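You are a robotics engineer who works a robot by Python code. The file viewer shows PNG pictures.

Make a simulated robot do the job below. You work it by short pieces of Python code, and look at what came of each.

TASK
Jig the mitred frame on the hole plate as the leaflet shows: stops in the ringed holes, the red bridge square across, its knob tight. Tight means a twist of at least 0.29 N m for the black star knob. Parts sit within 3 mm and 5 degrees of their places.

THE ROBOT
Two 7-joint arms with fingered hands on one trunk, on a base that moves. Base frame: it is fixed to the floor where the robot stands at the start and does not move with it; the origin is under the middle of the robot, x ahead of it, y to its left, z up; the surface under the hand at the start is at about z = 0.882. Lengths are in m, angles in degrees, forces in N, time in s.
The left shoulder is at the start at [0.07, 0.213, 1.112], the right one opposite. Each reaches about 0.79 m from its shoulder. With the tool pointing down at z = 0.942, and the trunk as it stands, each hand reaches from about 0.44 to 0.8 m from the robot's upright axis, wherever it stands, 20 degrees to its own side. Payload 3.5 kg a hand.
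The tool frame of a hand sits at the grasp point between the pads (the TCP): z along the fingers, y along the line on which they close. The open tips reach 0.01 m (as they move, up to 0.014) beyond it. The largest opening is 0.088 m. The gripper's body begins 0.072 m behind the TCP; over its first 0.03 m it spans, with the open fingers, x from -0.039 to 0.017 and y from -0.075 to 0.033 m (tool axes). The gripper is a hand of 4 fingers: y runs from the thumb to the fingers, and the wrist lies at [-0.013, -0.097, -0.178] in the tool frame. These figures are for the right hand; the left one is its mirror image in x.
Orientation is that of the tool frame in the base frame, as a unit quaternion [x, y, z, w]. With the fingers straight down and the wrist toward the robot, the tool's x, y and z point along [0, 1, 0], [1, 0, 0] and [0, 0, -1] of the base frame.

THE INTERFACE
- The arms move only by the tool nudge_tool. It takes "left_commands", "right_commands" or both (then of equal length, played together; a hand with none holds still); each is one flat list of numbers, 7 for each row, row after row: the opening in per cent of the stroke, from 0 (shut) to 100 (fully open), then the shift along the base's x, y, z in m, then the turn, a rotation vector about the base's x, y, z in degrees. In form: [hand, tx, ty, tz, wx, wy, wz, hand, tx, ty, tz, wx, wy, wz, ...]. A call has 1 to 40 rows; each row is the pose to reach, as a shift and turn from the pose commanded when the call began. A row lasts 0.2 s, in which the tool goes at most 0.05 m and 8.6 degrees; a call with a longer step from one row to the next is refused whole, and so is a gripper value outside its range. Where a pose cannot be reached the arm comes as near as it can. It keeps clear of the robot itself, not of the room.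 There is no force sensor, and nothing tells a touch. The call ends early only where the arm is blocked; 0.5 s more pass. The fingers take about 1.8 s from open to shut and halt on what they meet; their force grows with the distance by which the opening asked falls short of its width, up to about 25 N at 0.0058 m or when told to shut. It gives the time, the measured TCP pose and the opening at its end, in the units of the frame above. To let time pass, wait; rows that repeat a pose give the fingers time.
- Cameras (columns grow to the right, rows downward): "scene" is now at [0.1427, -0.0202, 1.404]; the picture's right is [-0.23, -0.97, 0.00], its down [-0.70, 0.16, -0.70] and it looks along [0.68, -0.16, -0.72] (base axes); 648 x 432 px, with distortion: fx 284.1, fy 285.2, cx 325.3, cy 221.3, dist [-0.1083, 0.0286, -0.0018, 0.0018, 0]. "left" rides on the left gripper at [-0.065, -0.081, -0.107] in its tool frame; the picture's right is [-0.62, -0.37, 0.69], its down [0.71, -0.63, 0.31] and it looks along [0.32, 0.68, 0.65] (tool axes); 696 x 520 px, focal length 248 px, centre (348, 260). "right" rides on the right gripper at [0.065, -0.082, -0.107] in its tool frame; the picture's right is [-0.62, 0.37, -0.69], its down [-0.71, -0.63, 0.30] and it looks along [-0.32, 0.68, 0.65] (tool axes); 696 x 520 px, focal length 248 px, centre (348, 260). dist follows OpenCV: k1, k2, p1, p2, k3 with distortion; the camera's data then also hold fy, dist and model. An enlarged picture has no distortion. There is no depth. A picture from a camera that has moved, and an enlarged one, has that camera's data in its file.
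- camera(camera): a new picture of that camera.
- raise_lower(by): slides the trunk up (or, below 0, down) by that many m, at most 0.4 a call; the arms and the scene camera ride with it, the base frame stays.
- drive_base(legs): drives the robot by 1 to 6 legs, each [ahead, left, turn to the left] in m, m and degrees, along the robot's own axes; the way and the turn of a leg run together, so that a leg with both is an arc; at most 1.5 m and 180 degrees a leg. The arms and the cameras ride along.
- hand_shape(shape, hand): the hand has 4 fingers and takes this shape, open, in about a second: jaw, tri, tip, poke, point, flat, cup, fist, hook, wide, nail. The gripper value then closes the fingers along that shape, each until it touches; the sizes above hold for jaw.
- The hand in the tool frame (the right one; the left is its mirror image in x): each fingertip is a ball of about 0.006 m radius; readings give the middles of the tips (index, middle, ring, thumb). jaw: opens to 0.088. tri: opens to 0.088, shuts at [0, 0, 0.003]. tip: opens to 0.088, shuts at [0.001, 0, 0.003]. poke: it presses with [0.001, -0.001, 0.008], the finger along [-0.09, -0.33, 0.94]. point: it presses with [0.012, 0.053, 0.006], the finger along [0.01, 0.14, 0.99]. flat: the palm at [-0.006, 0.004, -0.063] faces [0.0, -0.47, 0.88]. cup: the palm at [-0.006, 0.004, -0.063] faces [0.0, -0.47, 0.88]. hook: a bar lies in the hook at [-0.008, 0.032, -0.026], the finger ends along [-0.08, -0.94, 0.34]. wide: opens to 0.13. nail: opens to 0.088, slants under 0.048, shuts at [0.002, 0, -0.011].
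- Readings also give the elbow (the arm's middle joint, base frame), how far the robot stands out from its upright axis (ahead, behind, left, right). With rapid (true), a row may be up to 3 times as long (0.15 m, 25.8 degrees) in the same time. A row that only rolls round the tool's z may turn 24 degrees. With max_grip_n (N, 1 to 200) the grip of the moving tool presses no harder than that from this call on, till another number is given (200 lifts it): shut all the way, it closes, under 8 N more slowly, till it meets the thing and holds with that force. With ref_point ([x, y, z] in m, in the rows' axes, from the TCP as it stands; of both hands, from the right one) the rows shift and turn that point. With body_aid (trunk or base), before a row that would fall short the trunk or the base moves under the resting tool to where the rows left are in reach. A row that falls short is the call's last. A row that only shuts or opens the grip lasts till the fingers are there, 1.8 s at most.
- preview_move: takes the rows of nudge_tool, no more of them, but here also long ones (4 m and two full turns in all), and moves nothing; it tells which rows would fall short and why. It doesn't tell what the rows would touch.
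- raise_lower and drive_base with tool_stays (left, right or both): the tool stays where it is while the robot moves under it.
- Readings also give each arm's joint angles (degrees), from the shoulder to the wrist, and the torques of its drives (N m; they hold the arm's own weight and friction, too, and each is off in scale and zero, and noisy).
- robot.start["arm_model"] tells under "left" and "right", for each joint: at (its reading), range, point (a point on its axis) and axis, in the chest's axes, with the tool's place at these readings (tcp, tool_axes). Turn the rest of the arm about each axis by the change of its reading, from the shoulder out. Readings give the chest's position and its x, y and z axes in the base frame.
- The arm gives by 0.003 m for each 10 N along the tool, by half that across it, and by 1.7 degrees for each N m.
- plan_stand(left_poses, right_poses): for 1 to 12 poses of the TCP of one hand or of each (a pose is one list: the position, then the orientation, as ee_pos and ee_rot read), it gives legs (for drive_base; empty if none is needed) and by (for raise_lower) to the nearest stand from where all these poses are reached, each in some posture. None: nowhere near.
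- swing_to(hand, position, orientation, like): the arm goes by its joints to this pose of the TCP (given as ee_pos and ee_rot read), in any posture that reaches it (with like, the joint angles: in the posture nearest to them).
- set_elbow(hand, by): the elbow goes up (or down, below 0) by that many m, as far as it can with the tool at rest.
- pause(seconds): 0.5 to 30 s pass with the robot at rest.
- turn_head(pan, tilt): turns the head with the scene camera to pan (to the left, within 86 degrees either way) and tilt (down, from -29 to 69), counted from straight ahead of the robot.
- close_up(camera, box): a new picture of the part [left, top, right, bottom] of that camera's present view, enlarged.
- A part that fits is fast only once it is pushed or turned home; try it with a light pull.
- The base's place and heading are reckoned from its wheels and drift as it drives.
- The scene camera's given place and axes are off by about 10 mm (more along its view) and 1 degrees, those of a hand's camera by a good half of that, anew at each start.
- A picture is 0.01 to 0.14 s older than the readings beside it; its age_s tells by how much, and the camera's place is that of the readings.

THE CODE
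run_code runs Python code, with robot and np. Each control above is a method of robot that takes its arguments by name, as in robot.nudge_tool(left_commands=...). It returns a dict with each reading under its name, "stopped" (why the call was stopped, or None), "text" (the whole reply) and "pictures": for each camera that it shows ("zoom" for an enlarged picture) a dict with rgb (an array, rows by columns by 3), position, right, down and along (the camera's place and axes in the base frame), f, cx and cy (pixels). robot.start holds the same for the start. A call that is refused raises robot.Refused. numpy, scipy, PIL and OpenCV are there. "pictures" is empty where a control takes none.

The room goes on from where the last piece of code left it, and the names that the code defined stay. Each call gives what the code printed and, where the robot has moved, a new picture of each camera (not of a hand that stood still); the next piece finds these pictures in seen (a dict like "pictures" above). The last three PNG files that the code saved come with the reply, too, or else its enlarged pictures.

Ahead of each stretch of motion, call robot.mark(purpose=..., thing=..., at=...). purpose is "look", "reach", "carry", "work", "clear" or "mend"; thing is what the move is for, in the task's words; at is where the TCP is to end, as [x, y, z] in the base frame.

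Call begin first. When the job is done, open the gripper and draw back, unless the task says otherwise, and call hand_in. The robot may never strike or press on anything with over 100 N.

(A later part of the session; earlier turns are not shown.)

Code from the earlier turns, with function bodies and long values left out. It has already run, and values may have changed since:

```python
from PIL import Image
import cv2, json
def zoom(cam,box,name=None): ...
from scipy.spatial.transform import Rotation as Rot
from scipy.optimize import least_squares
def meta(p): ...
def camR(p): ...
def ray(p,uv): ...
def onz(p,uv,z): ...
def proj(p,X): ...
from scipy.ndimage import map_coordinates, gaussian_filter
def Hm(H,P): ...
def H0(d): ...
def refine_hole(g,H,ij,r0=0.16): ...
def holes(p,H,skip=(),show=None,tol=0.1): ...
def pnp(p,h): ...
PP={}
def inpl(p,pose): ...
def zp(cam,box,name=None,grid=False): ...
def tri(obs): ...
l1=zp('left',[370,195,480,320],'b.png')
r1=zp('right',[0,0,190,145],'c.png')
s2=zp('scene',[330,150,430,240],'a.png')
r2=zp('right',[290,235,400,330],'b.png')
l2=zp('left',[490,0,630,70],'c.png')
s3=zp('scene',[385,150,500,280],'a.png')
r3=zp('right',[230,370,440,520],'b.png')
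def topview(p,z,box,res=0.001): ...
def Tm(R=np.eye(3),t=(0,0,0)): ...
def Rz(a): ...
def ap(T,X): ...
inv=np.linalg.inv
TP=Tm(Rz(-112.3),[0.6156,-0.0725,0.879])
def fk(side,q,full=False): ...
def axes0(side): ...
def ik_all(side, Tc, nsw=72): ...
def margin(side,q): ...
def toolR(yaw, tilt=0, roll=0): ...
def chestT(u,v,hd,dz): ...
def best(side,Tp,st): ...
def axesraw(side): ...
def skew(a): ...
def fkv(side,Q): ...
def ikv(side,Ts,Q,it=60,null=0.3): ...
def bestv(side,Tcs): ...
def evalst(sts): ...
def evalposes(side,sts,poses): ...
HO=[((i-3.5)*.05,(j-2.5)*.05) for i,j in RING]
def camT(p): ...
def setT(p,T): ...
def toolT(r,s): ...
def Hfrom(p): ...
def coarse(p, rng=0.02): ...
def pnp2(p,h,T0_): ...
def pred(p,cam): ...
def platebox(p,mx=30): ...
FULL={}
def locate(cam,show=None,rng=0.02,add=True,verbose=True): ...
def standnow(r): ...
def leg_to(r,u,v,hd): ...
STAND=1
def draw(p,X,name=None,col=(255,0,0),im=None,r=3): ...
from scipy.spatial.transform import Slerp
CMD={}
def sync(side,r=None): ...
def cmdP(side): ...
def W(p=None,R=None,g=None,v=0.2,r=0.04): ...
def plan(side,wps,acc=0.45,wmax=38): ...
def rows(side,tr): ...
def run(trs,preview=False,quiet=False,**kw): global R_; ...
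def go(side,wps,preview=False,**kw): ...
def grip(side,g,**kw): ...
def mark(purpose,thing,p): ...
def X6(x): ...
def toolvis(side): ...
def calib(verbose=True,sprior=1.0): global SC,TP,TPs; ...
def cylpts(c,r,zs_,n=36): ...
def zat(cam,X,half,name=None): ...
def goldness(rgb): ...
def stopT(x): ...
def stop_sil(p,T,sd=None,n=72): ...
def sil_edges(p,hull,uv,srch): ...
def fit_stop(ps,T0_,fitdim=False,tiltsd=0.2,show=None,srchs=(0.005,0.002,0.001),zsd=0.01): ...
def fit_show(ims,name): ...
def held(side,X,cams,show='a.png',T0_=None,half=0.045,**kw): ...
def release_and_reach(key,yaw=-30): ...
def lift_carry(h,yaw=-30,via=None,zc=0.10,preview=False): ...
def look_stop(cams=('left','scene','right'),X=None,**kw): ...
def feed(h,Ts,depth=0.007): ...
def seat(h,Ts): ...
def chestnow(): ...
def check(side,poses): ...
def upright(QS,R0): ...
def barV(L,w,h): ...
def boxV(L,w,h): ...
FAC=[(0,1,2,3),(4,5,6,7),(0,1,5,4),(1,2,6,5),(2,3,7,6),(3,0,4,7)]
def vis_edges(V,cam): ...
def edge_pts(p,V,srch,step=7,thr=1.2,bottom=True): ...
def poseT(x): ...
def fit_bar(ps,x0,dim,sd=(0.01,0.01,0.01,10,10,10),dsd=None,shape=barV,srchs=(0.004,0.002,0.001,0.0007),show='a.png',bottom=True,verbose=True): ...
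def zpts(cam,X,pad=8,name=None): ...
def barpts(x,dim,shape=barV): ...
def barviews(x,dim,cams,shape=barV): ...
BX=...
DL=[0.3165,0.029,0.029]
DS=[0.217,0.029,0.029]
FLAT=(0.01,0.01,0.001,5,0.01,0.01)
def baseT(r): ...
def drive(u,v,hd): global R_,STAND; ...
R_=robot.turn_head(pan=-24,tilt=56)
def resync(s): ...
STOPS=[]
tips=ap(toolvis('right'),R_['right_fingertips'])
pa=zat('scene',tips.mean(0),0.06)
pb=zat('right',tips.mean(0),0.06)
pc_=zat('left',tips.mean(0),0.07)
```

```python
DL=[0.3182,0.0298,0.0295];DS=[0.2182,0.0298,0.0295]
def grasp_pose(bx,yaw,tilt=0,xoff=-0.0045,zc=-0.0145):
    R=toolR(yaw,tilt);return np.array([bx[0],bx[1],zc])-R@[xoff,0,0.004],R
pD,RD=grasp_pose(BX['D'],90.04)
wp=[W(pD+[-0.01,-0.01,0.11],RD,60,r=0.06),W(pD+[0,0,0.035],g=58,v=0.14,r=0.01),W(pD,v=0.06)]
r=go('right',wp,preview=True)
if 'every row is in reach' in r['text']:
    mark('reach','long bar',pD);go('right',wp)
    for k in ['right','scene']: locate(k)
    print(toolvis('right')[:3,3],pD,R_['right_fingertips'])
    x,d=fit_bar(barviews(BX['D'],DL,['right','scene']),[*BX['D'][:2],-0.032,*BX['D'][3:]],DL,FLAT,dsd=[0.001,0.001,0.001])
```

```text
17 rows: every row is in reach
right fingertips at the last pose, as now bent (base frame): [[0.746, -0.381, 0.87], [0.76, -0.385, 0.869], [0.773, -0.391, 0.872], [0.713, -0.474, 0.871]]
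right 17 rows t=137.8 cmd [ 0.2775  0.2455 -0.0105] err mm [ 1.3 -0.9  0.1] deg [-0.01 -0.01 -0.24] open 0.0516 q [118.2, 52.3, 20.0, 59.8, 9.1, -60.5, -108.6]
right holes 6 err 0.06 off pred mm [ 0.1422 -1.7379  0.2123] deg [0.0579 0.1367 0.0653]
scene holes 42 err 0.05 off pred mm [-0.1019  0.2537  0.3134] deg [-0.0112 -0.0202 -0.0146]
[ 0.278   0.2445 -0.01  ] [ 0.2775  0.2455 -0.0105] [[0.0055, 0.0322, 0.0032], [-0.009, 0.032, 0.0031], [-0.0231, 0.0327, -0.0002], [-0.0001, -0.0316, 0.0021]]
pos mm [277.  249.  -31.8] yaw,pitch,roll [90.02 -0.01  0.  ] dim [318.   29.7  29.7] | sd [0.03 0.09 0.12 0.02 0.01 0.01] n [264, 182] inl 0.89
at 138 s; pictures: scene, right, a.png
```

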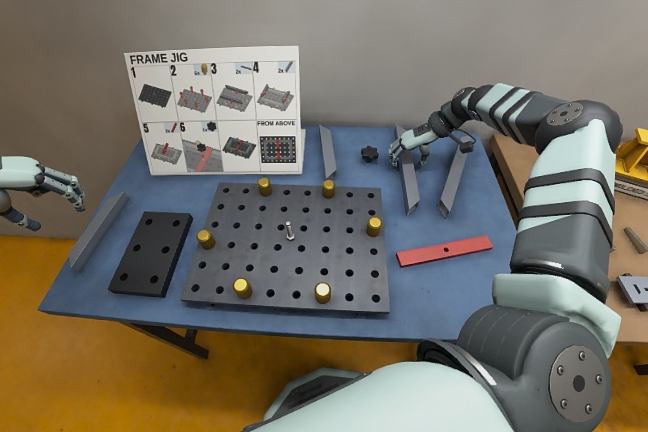

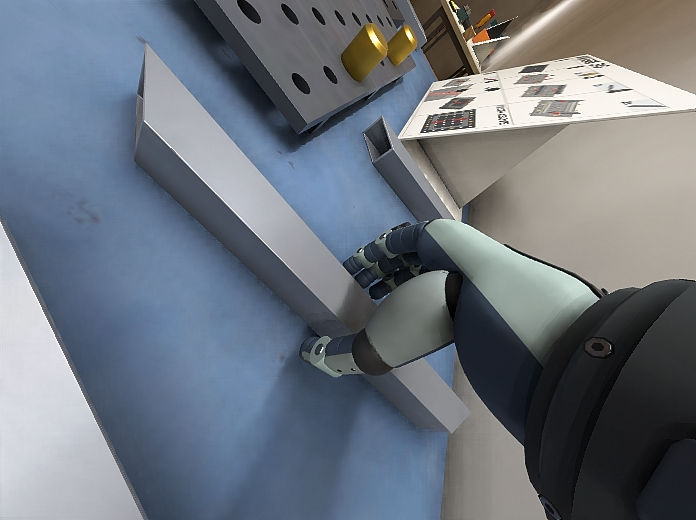

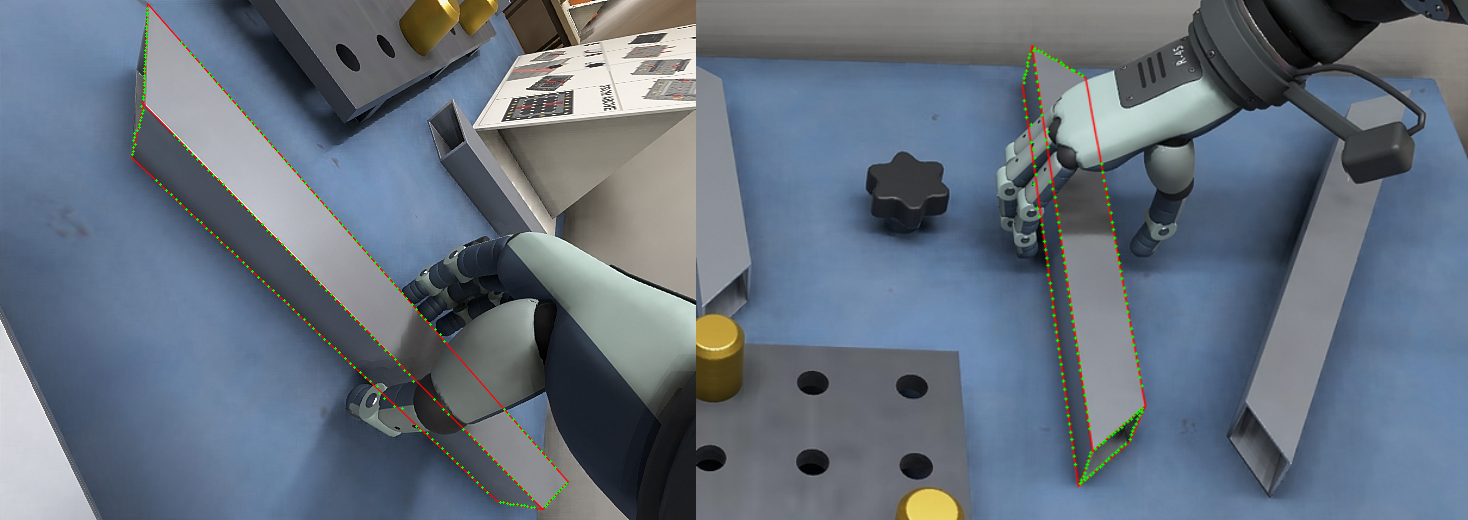

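```python
DL=[0.318,0.0297,0.0297];DS=[0.218,0.0297,0.0297];BX['D']=x
def xfromT(T):
    e=Rot.from_matrix(T[:3,:3]).as_euler('ZYX',degrees=True);return np.r_[T[:3,3],e]
QB={}
def look_bar(side,dim,cams,Tg=None,shape=barV,srchs=(0.006,0.003,0.0015,0.0008),sd=(0.004,0.004,0.004,3,3,3),**kw):
    for k in cams: locate(k,verbose=False)
    if Tg is None: Tg=toolvis(side)@QB[side]
    x0=xfromT(Tg);x,d=fit_bar(barviews(x0,dim,cams,shape),x0,dim,sd,shape=shape,srchs=srchs,**kw)
    QB[side]=inv(toolvis(side))@poseT(x);print('in tool',(QB[side][:3,3]*1000).round(1),'open',R_[side+'_opening'])
    return x
QB['right']=inv(toolvis('right'))@poseT(x);print(R_['right_joint torques'])
grip('right',0,max_grip_n=12);print(R_['right_fingertips'],R_['right_joint torques'])
c0=cmdP('right')[:3,3];mark('carry','long bar',(0,0.094,0.02))
go('right',[W(c0+[0,0,0.016],v=0.04)]);print(R_['right_fingertips'],R_['right_joint torques'])
x=look_bar('right',DL,['right','scene'])
```

```text
[13.09, -4.55, 4.6, -4.09, -0.49, -0.13, -0.23]
right 1 rows t=139.7 cmd [ 0.2775  0.2455 -0.0105] err mm [ 0.8 -0.9  0.2] deg [ 0.08  0.12 -0.24] open 0.025 q [118.2, 52.3, 20.1, 59.8, 9.1, -60.6, -108.6]
[[0.0047, 0.0186, 0.003], [-0.0085, 0.0175, 0.0026], [-0.0229, 0.0183, 0.001], [-0.0001, -0.0196, 0.0022]] [12.46, -3.95, 4.24, -4.65, -0.33, -0.11, -0.16]
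right 3 rows t=140.5 cmd [0.2775 0.2455 0.0055] err mm [ 0.6 -0.9 -0.6] deg [-0.12 -0.03 -0.37] open 0.0245 q [121.4, 52.1, 18.5, 60.8, 10.2, -61.4, -108.3]
[[0.0047, 0.0186, 0.003], [-0.0085, 0.0175, 0.0026], [-0.0235, 0.0175, 0.0007], [0.0012, -0.0204, 0.0025]] [14.52, -6.7, 5.79, -5.06, -0.85, -0.36, -0.14]
pos mm [280.2 248.2 -18.7] yaw,pitch,roll [88.13  0.76 -0.37] dim [318.   29.7  29.7] | sd [0.05 0.08 0.05 0.02 0.03 0.1 ] n [255, 179] inl 0.89
in tool [-4.5 -1.6 22.5] open 0.0245
at 141 s; pictures: scene, right, a.png
```

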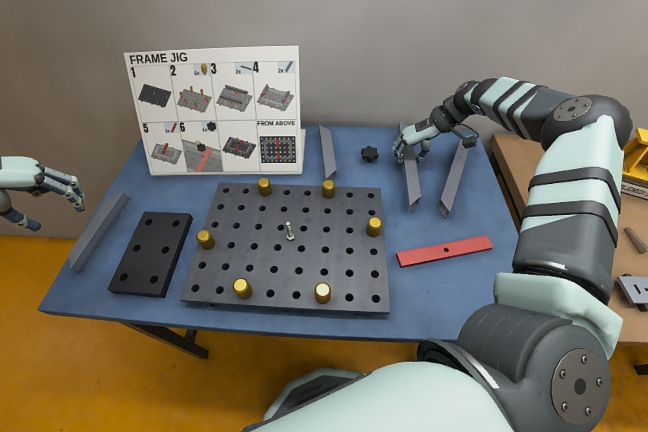

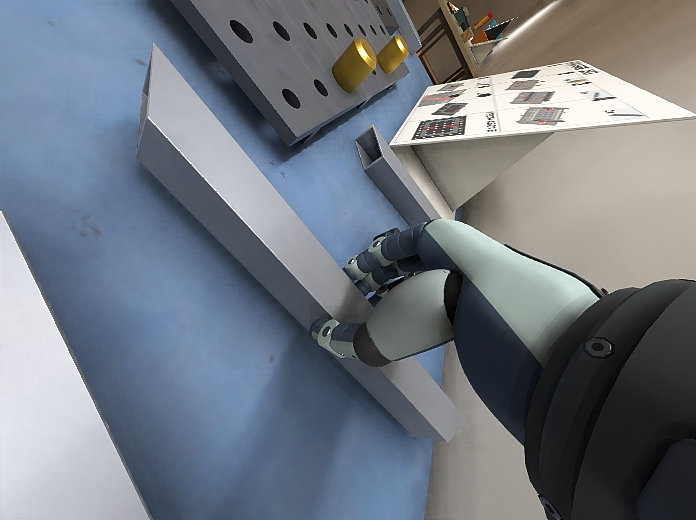

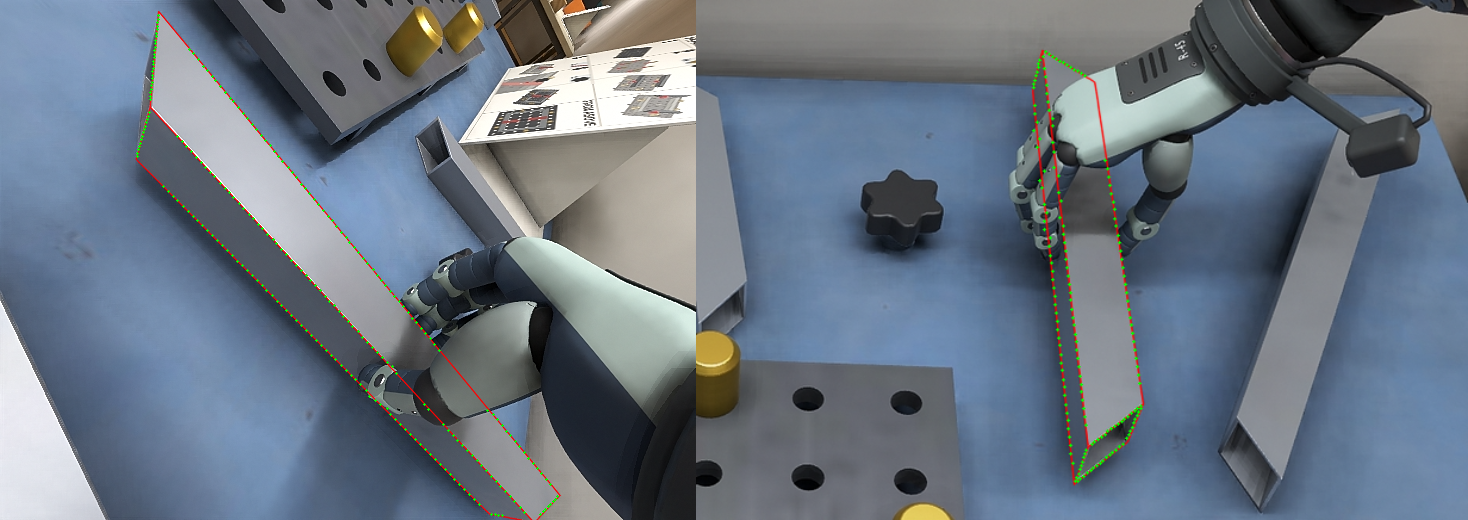

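```python
def tool_for(side,xb):  # commanded tool pose that brings the held part to pose xb
    Tb=toolvis(side)@QB[side];return poseT(xb)@inv(Tb)@cmdP(side)
Tq=tool_for('right',[0,0.088,0.012,0,0,0]);pq=Tq[:3,3];c0=cmdP('right')[:3,3];print(pq,xfromT(Tq@inv(Tm(toolR(0)))))
sl=Slerp([0,1],Rot.from_matrix([cmdP('right')[:3,:3],Tq[:3,:3]]))
wp=[W(c0+[0,-0.003,0.075],sl(0.03).as_matrix(),v=0.12,r=0.04),W(pq+[0.004,0,0.05],Tq[:3,:3],r=0.02),W(pq,v=0.07)]
tr=plan('right',wp,wmax=32);r=run({'right':tr},preview=True)
if 'every row is in reach' in r['text']:
    run({'right':tr});print(R_['right_fingertips'])
    x=look_bar('right',DL,['right','scene','left'])
```

```text
[-0.0031  0.0905  0.0361] [-0.0031  0.0905  0.0361  1.9049 -0.7731  0.3483]
22 rows: every row is in reach
right fingertips at the last pose, as now bent (base frame): [[0.714, -0.111, 0.915], [0.709, -0.124, 0.916], [0.704, -0.137, 0.919], [0.677, -0.102, 0.917]]
right 22 rows t=145.8 cmd [-0.0031  0.0905  0.0361] err mm [ 2.8 -0.   0.3] deg [-0.08 -0.26  0.13] open 0.0238 q [130.7, 8.1, 45.7, 108.9, 61.9, 5.4, 26.7]
[[0.0055, 0.0173, 0.0047], [-0.0085, 0.0175, 0.0026], [-0.0232, 0.017, -0.0001], [-0.0001, -0.0207, 0.0018]]
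pos mm [ 2.2 89.4 12.8] yaw,pitch,roll [0.55 1.48 0.45] dim [318.   29.7  29.7] | sd [0.05 0.06 0.06 0.02 0.03 0.1 ] n [263, 287, 235] inl 0.82
in tool [-4.2 -1.7 23.8] open 0.0238
at 146 s; pictures: scene, right, a.png
```

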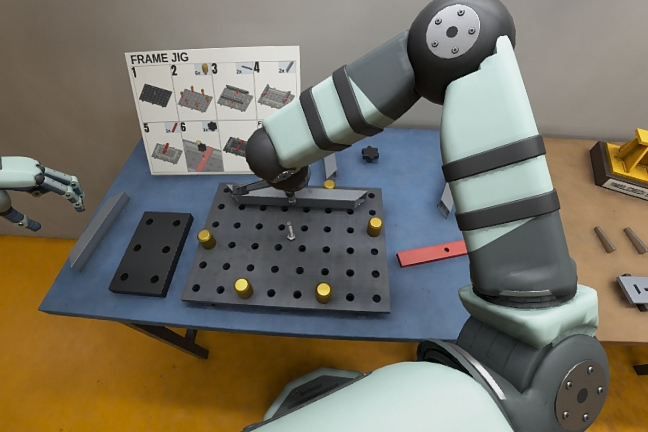

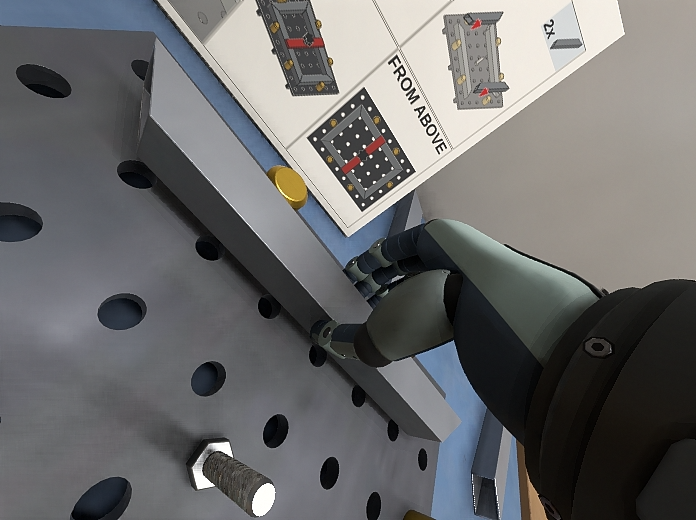

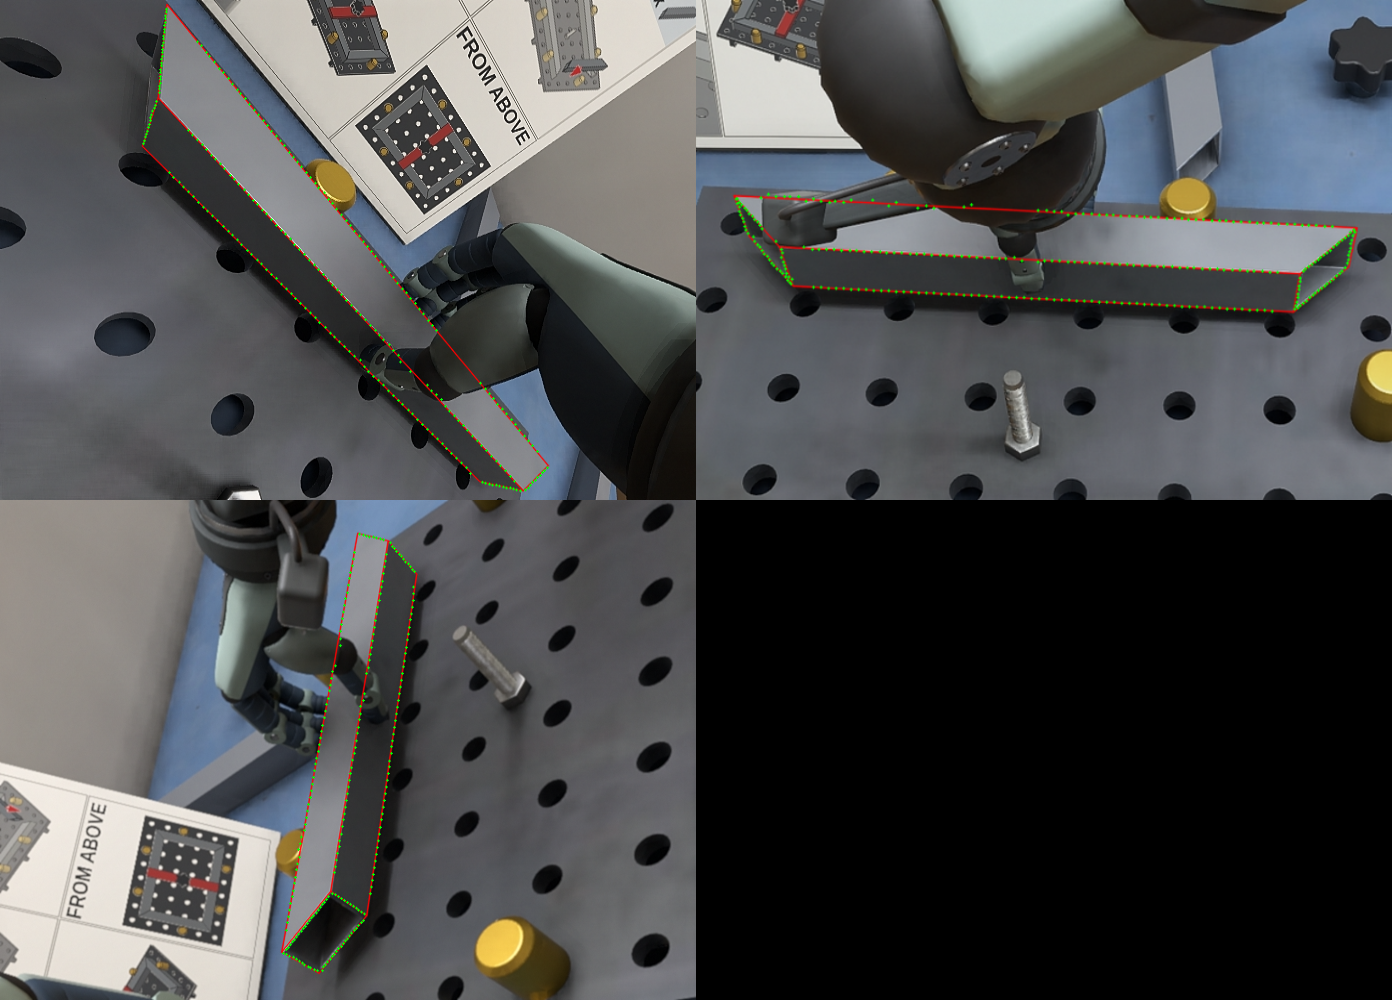

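```python
Tq=tool_for('right',[0,0.0942,0.002,0,0,0])
go('right',[W(Tq[:3,3],Tq[:3,:3],v=0.025)])
x=look_bar('right',DL,['right','scene','left'],show=None)
```

```text
right 3 rows t=146.7 cmd [-0.0059  0.0955  0.0251] err mm [ 2.  0. -0.] deg [-0.09 -0.12 -0.25] open 0.0238 q [128.7, 6.3, 45.0, 106.1, 62.1, 4.5, 26.3]
pos mm [ 0.7 93.6  2.4] yaw,pitch,roll [-0.29  0.45  0.04] dim [318.   29.7  29.7] | sd [0.06 0.06 0.06 0.03 0.03 0.1 ] n [262, 289, 235] inl 0.72
in tool [-4.2 -1.6 23.7] open 0.0238
at 147 s; pictures: scene, right, 517_zoom.png, 518_zoom.png, 519_zoom.png
```

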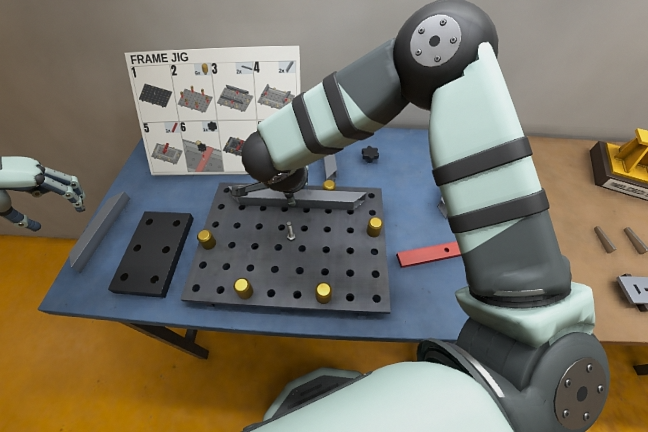

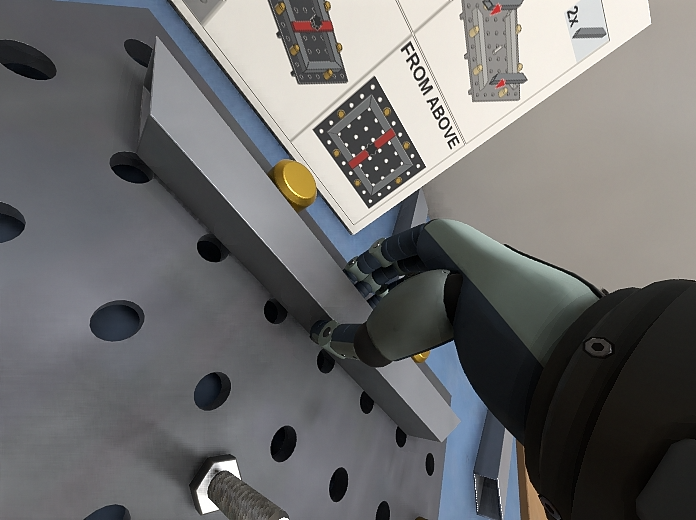

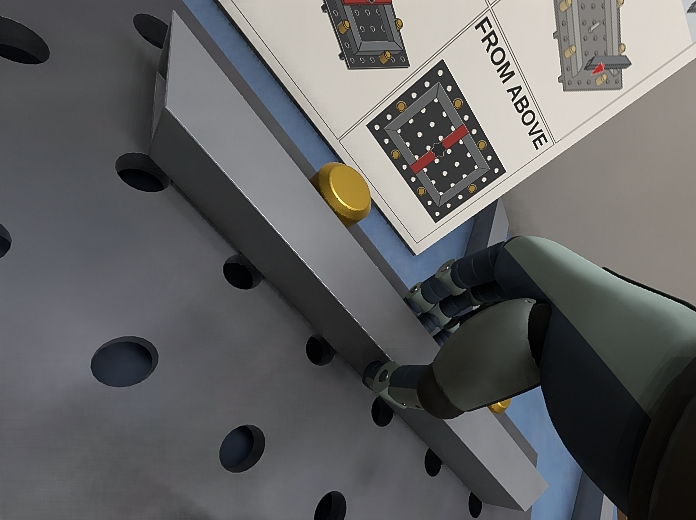

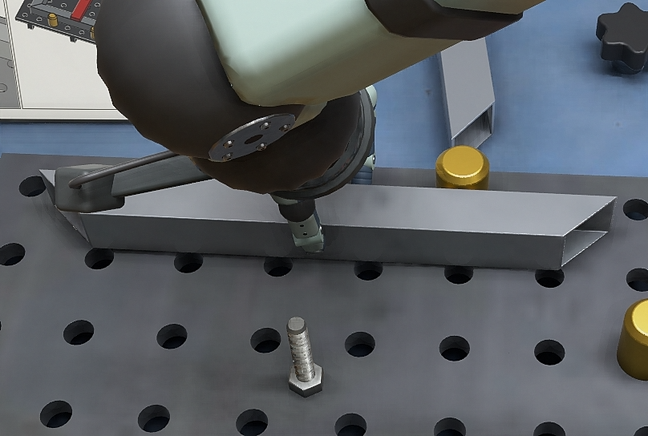

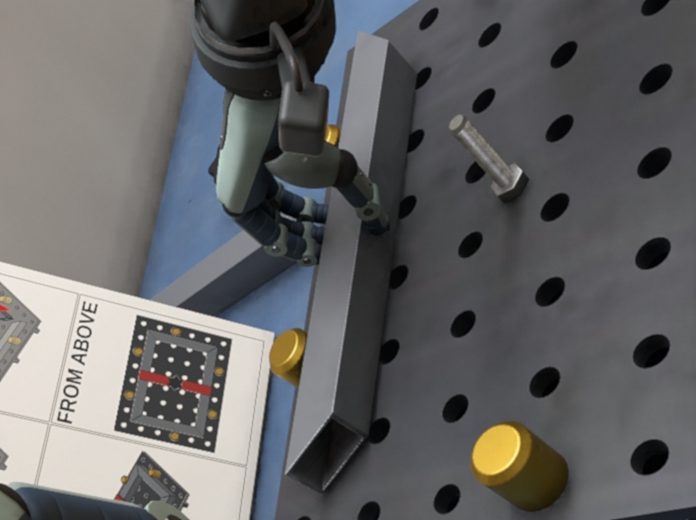

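```python
Tq=tool_for('right',[0,0.0952,-0.001,0,0,0])
go('right',[W(Tq[:3,3]+[0,0,0.0018],Tq[:3,:3],v=0.01,r=0),W(Tq[:3,3],v=0.01)])
x=look_bar('right',DL,['right','scene','left'],show='a.png')
```

```text
right 3 rows t=147.7 cmd [-0.0068  0.0971  0.0217] err mm [ 1.8 -0.1  2. ] deg [-0.12 -0.18 -0.04] open 0.0238 q [128.2, 5.7, 44.6, 104.9, 61.9, 4.4, 25.3]
pos mm [-0.6 95.4 -0.1] yaw,pitch,roll [0.08 0.09 0.53] dim [318.   29.7  29.7] | sd [0.06 0.06 0.06 0.02 0.03 0.1 ] n [260, 286, 233] inl 0.76
in tool [-4.3 -2.  23.6] open 0.0238
at 148 s; pictures: scene, a.png
```

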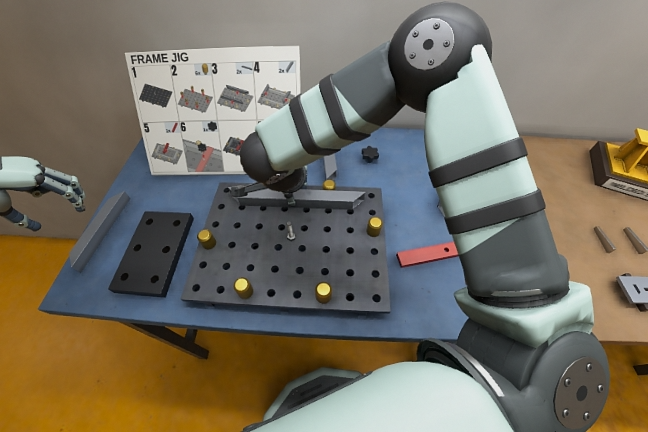

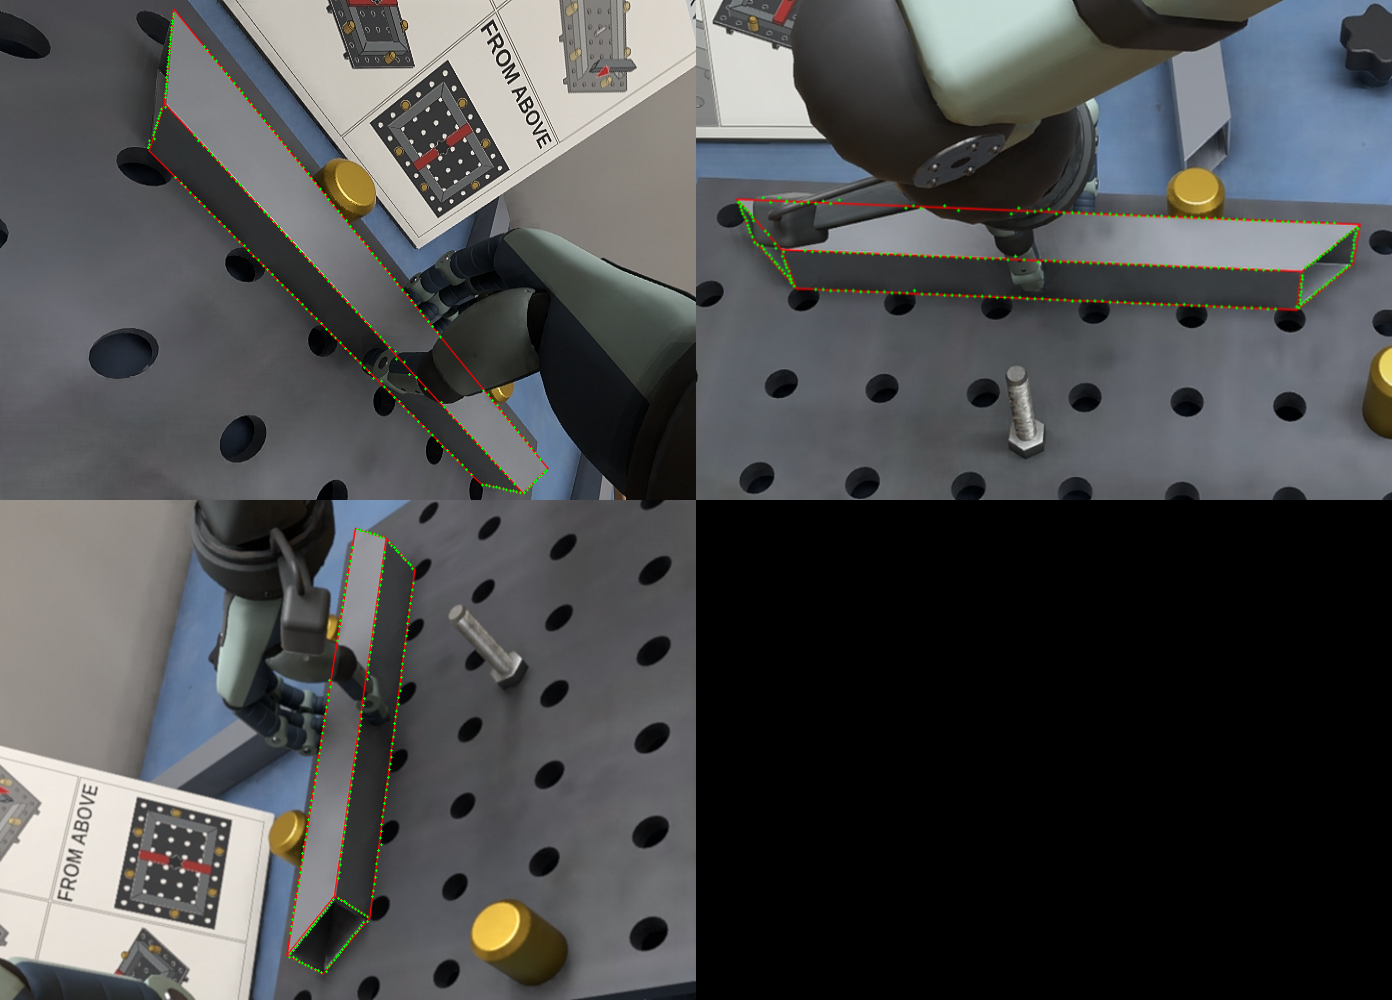

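```python
PL={}
c0=cmdP('right')[:3,3]
mark('clear','long bar',c0+[0,0,0.07]);grip('right',55,quiet=True)
PL['D']=look_bar('right',DL,['right','scene','left'],Tg=poseT(x),show=None,srchs=(0.002,0.001))
pE,RE=grasp_pose(BX['E'],65.77);pE=pE+[-0.0008,0.0005,0]
wp=[W(c0+[0,0,0.06],v=0.12,r=0.03),W(pE+[-0.02,-0.01,0.10],RE,58,r=0.05),W(pE+[0,0,0.035],v=0.14,r=0.01),W(pE,v=0.06)]
r=go('right',wp,preview=True)
if 'every row is in reach' in r['text']:
    mark('reach','long bar',pE);go('right',wp)
    x=look_bar('right',DL,['right','scene'],Tg=poseT([*BX['E'][:2],-0.032,*BX['E'][3:]]),sd=FLAT)
    print(toolvis('right')[:3,3],pE)
```

```text
right few holes 5
pos mm [-0.5 95.8 -0.2] yaw,pitch,roll [0.02 0.07 1.09] dim [318.   29.7  29.7] | sd [0.07 0.08 0.08 0.03 0.04 0.12] n [246, 290, 231] inl 0.62
in tool [-3.3 -1.6 22.8] open 0.0492
20 rows: every row is in reach
right fingertips at the last pose, as now bent (base frame): [[0.69, -0.519, 0.868], [0.701, -0.53, 0.869], [0.71, -0.539, 0.872], [0.649, -0.564, 0.869]]
right 20 rows t=154.1 cmd [ 0.4066  0.2337 -0.0105] err mm [ 0.9  0.2 -1.5] deg [-0.01 -0.01 -0.29] open 0.0518 q [129.2, 71.0, 24.6, 61.0, 36.4, -49.0, -120.6]
right plate not in view
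pos mm [408.8 238.1 -31.7] yaw,pitch,roll [-114.37    0.     -0.  ] dim [318.   29.7  29.7] | sd [0.06 0.08 0.06 0.02 0.01 0.01] n [288, 140] inl 0.75
in tool [-5.5  0.3 20.3] open 0.0518
[ 0.4068  0.233  -0.0115] [ 0.4066  0.2337 -0.0105]
at 154 s; pictures: scene, right, a.png
```

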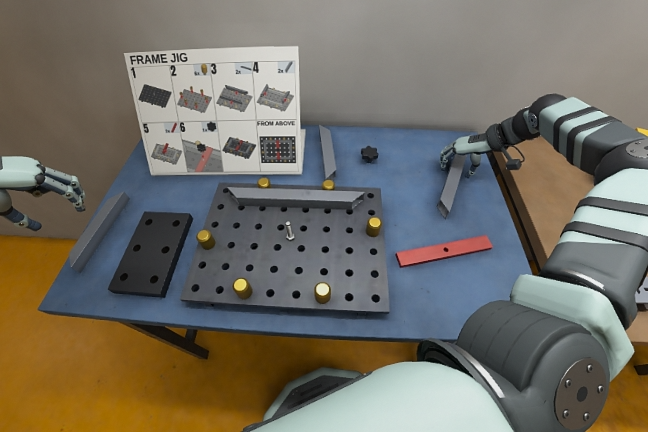

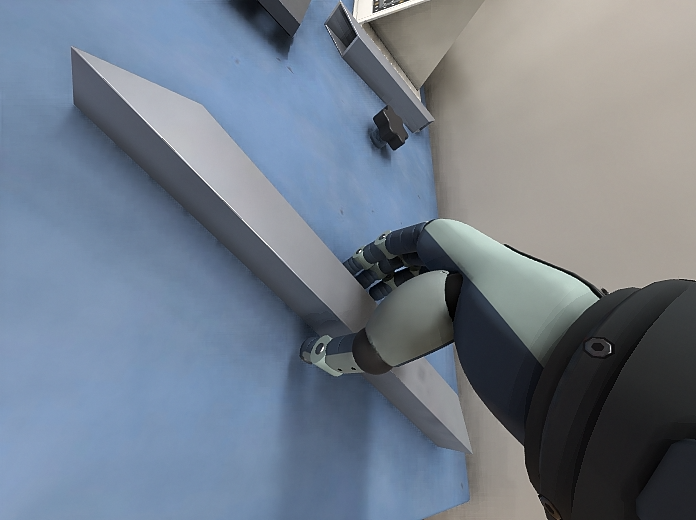

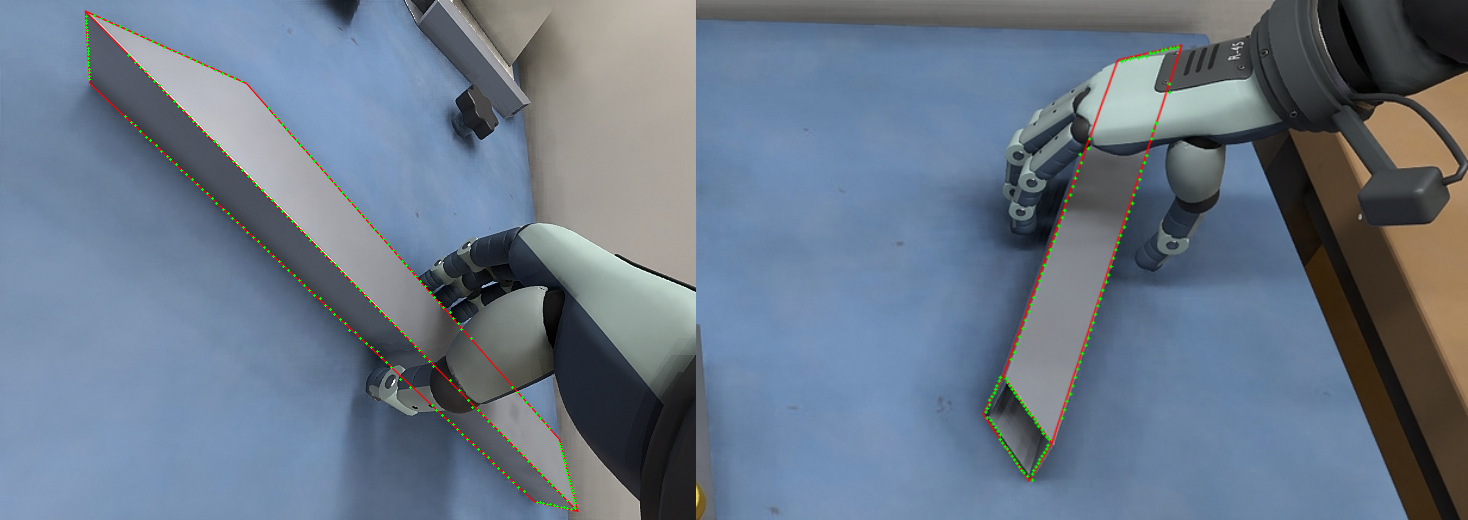

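```python
BX['E']=x;Cp=cmdP('right');c1=Cp[:3,3]+Cp[:3,:3]@[-0.0023,0,0]+[0,0,0.0005]
tr=plan('right',[W(c1,g=48,v=0.01)]);run({'right':tr+[(0,tr[-1][1])]},max_grip_n=12);print(R_['right_fingertips'])
x=look_bar('right',DL,['right','scene'],Tg=poseT(x),sd=FLAT,show=None)
Tq=tool_for('right',[-0.002,-0.088,0.014,180,0,0]);Tq[:3,:3]=Rz(1.5)@Tq[:3,:3];pq=Tq[:3,3];c0=cmdP('right')[:3,3];print(pq,xfromT(Tq@inv(Tm(toolR(0)))))
sl=Slerp([0,1],Rot.from_matrix([cmdP('right')[:3,:3],Tq[:3,:3]]))
wp=[W(c0+[0,0,0.015],v=0.05,r=0),W(c0+[-0.005,-0.01,0.10],sl(0.02).as_matrix(),v=0.12,r=0.05),W(pq+[0.008,0.002,0.065],Tq[:3,:3],r=0.025,v=0.17),W(pq,v=0.07)]
tr=plan('right',wp,wmax=32);r=run({'right':tr},preview=True)
```

```text
right 3 rows t=156.2 cmd [ 0.4075  0.2358 -0.01  ] err mm [ 1.7 -0.4 -0.5] deg [-0.01 -0.01 -0.29] open 0.027 q [128.7, 70.5, 24.5, 60.0, 36.0, -49.9, -120.6]
[[0.0046, 0.0195, 0.0027], [-0.0091, 0.0183, 0.0038], [-0.0227, 0.0199, 0.0], [0.0004, -0.0191, 0.0018]]
right plate not in view
pos mm [410.4 238.9 -31.8] yaw,pitch,roll [-114.37   -0.01   -0.  ] dim [318.   29.7  29.7] | sd [0.05 0.08 0.05 0.02 0.01 0.01] n [288, 132] inl 0.85
in tool [-3.5  0.2 21.7] open 0.027
[-0.0061 -0.0867  0.0358] [-0.0061 -0.0867  0.0358  1.643  -0.009  -0.0022]
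26 rows: right hand would fall short: row 16, 17, 18, 19, 20 (row 16: joint 4 at its end (1 is at the shoulder); short by 0.033 m and 4.0 degrees; another posture of the arm reaches the last pose; with body_aid the robot looks for a place from which the rows are in reach)
right fingertips at the last pose, as now bent (base frame): [[0.553, -0.041, 0.916], [0.548, -0.054, 0.916], [0.544, -0.068, 0.919], [0.515, -0.032, 0.917]]
at 156 s; pictures: scene, right, 553_zoom.png, 554_zoom.png, 555_zoom.png
```

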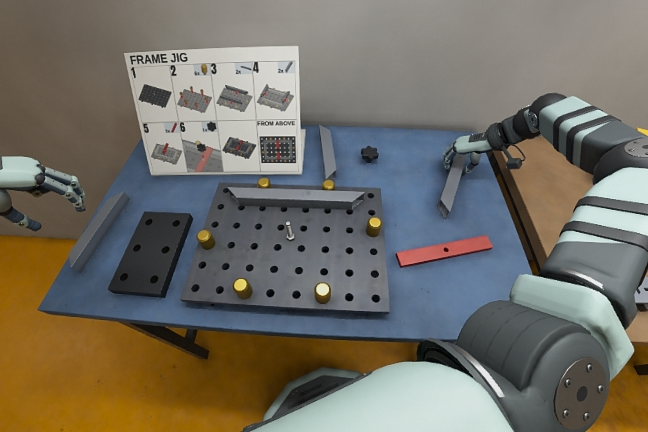

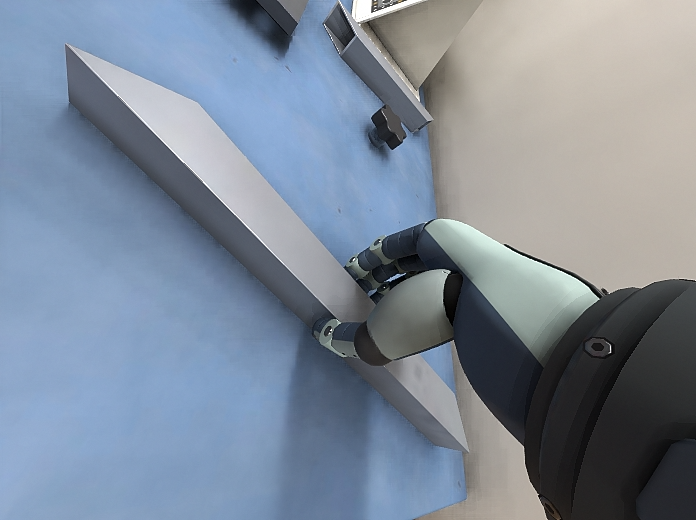

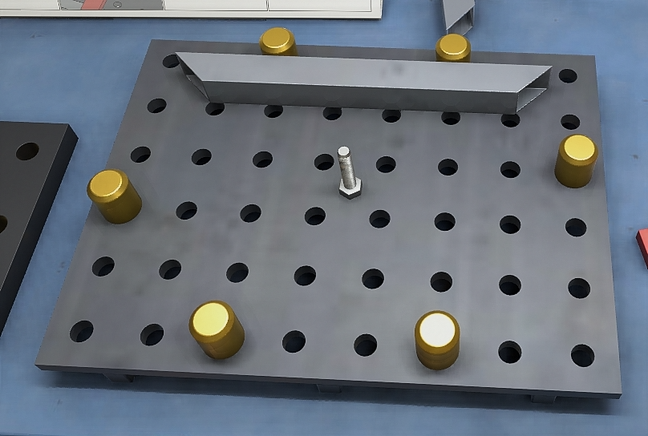

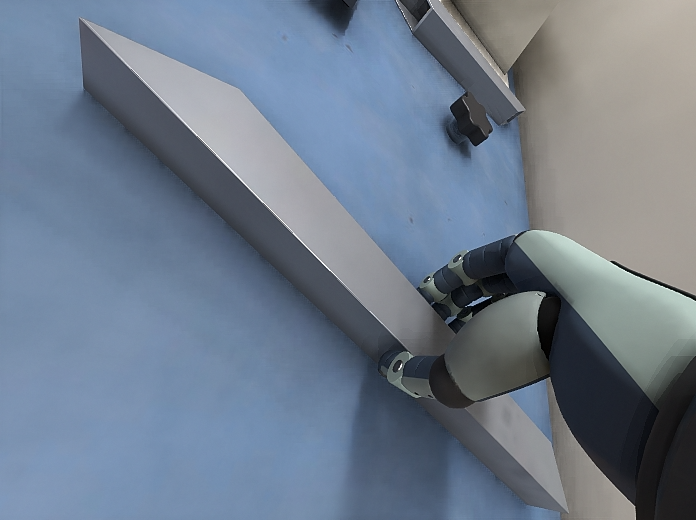

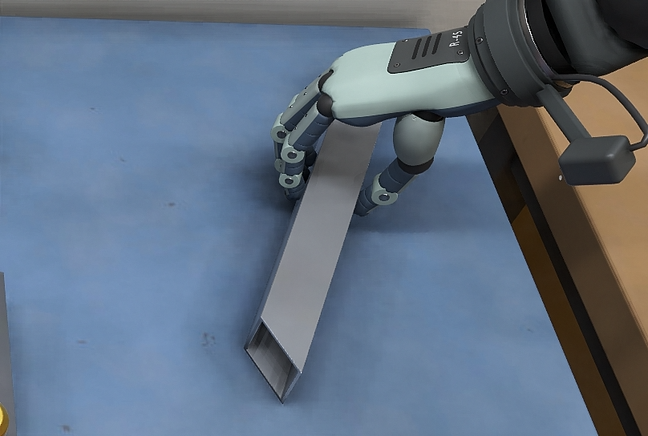

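```python
wp=[W(c0+[0,0,0.015],v=0.05,r=0),W(c0+[-0.01,-0.01,0.105],sl(0.02).as_matrix(),v=0.12,r=0.05),W([0.03,0.06,0.105],sl(0.85).as_matrix(),r=0.09,v=0.18),W(pq+[0,0.002,0.06],Tq[:3,:3],r=0.025,v=0.13),W(pq,v=0.07)]
tr=plan('right',wp,wmax=32);r=run({'right':tr},preview=True)
if 'every row is in reach' in r['text']:
    mark('carry','long bar',(0,-0.095,0.022));run({'right':tr});print(R_['right_fingertips'])
    x=look_bar('right',DL,['right','scene','left'])
```

```text
27 rows: every row is in reach
right fingertips at the last pose, as now bent (base frame): [[0.553, -0.041, 0.916], [0.548, -0.054, 0.916], [0.544, -0.068, 0.919], [0.515, -0.032, 0.917]]
right 27 rows t=162.2 cmd [-0.0061 -0.0867  0.0358] err mm [-1.4 -1.5  1.6] deg [-0.29 -0.23 -0.02] open 0.0232 q [140.1, -9.8, 64.6, 132.4, 68.7, -4.6, 67.4]
[[0.0046, 0.0195, 0.0027], [-0.0091, 0.0189, 0.0032], [-0.0239, 0.0191, -0.0002], [-0.0006, -0.0189, 0.0023]]
pos mm [ -8.5 -88.5  16.6] yaw,pitch,roll [-178.24   -0.97    2.54] dim [318.   29.7  29.7] | sd [0.24 0.14 0.22 0.05 0.06 0.24] n [120, 28, 131] inl 0.41
in tool [ 0.9 -0.7 21. ] open 0.0232
at 162 s; pictures: scene, right, a.png
```

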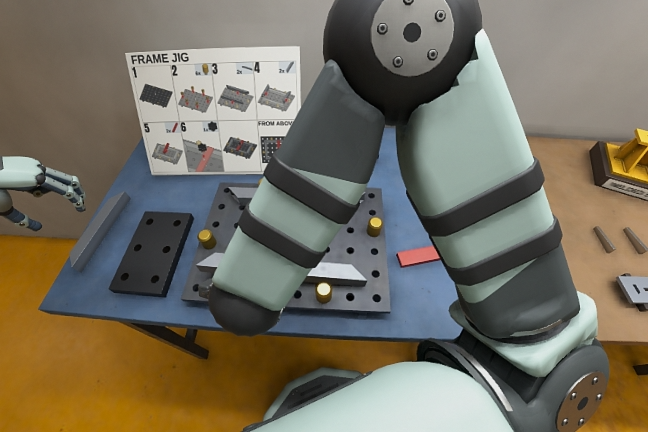

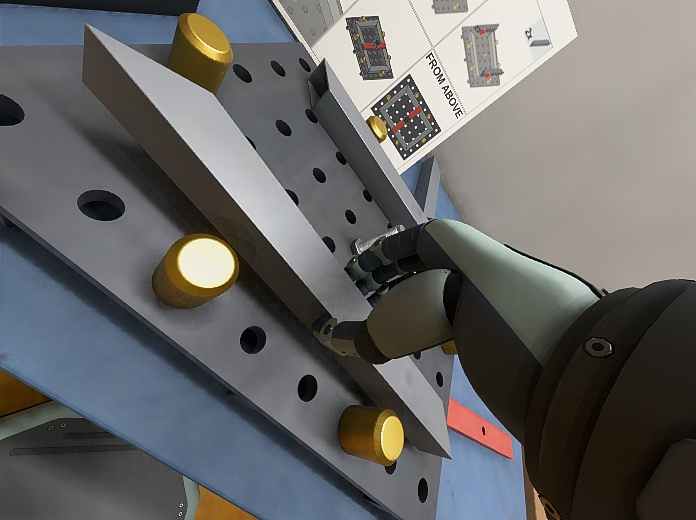

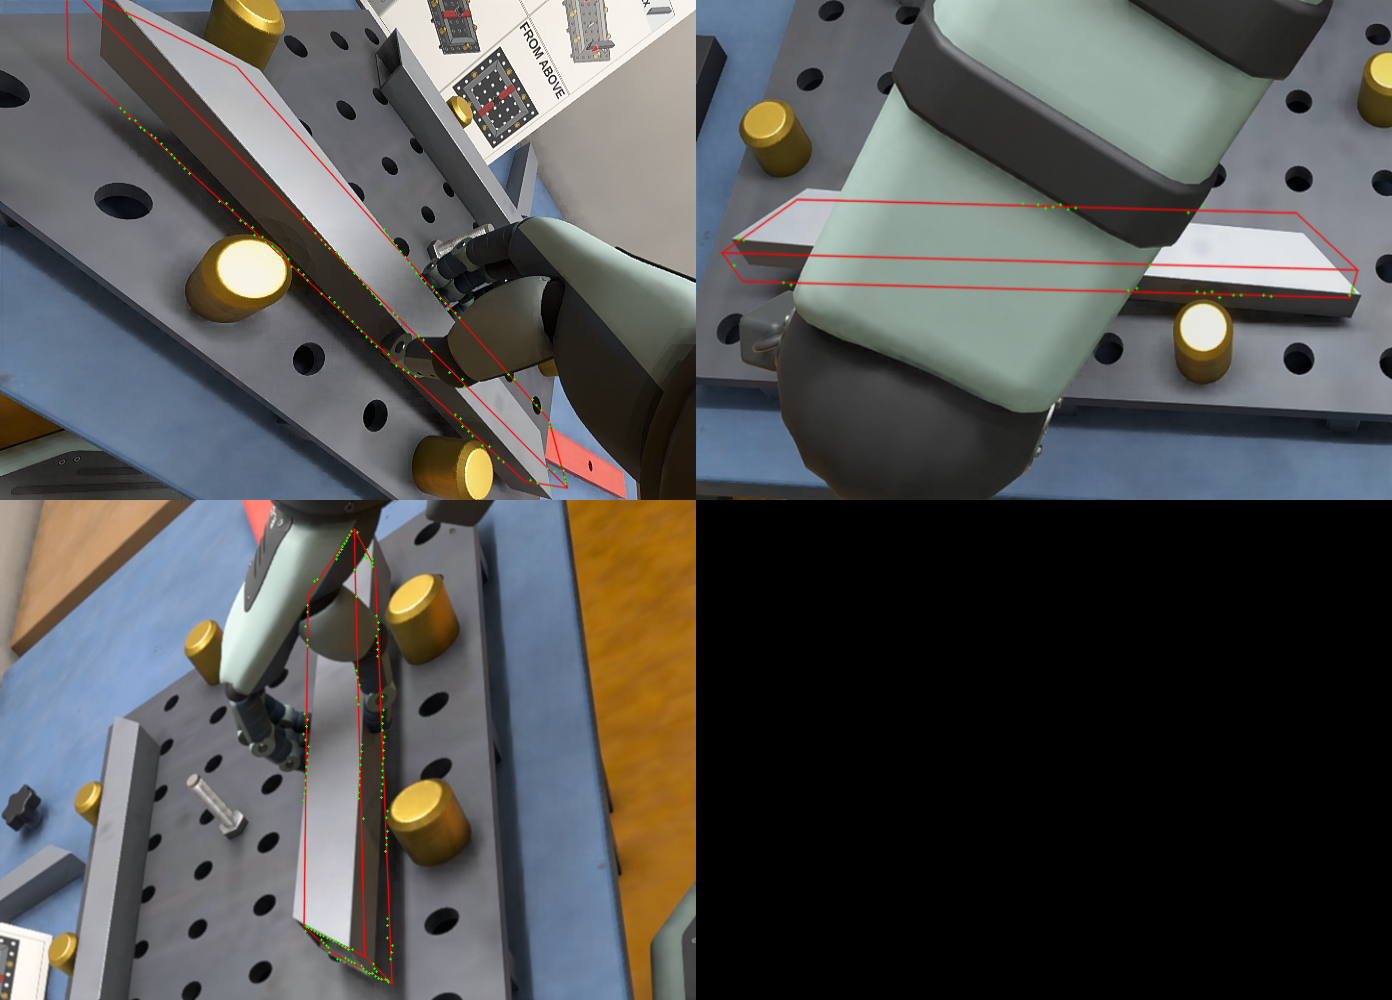

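```python
def score(ps,x,dim,shape=barV):
    V=ap(poseT(x),shape(*dim));s=0
    for p in ps:
        if 'gm' not in p:
            I=cv2.GaussianBlur(np.log(p['rgb'].astype(np.float32)+25),(0,0),2.0)
            p['gm']=(np.gradient(I,axis=1),np.gradient(I,axis=0))
        gx,gy=p['gm'];hh,ww=gx.shape[:2]
        for a,b in vis_edges(V,np.array(p['position'])):
            X=V[a]+np.outer(np.linspace(0.03,0.97,int(8+np.linalg.norm(V[b]-V[a])*100)),V[b]-V[a]);X=X[ap(inv(camT(p)),X)[:,2]>0.03]
            if len(X)<2: continue
            uv=proj(p,X);t=uv[-1]-uv[0];t/=np.linalg.norm(t)+1e-9;uv=np.round(uv).astype(int);uv=uv[(uv[:,0]>=0)&(uv[:,0]<ww)&(uv[:,1]>=0)&(uv[:,1]<hh)]
            g=np.linalg.norm(-t[1]*gx[uv[:,1],uv[:,0]]+t[0]*gy[uv[:,1],uv[:,0]],axis=1);s+=np.minimum(g,0.08).sum()
    return s
def look_bar(side,dim,cams,Tg=None,shape=barV,srchs=(0.004,0.002,0.0012,0.0008),sd=(0.004,0.004,0.004,3,3,3),multi=False,**kw):
    for k in cams: locate(k,verbose=False)
    if Tg is None: Tg=toolvis(side)@QB[side]
    x0=xfromT(Tg)
    if multi:
        ps=[p for p in [zpts(c,barpts(x0,dim,shape),pad=25) for c in cams] if p is not None]
        C=[x0+[0,0,dz,dy,dp,0] for dz in (0,-0.002) for dy in np.arange(-8,8.1,1) for dp in np.arange(-6,6.1,1)]
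        x0=C[int(np.argmax([score(ps,c,dim,shape) for c in C]))]
    x,d=fit_bar(barviews(x0,dim,cams,shape),x0,dim,sd,shape=shape,srchs=srchs,**kw)
    QB[side]=inv(toolvis(side))@poseT(x);print('in tool',(QB[side][:3,3]*1000).round(1),'open',R_[side+'_opening'])
    return x
x=look_bar('right',DL,['right','scene','left'],Tg=poseT([-0.004,-0.088,0.014,178,0,0]),multi=True)
```

```text
pos mm [ -5.5 -87.8  14. ] yaw,pitch,roll [179.36  -3.57  -0.64] dim [318.   29.7  29.7] | sd [0.07 0.05 0.06 0.02 0.03 0.1 ] n [274, 148, 219] inl 0.85
in tool [-2.1 -0.  23.6] open 0.0232
at 162 s; pictures: a.png
```

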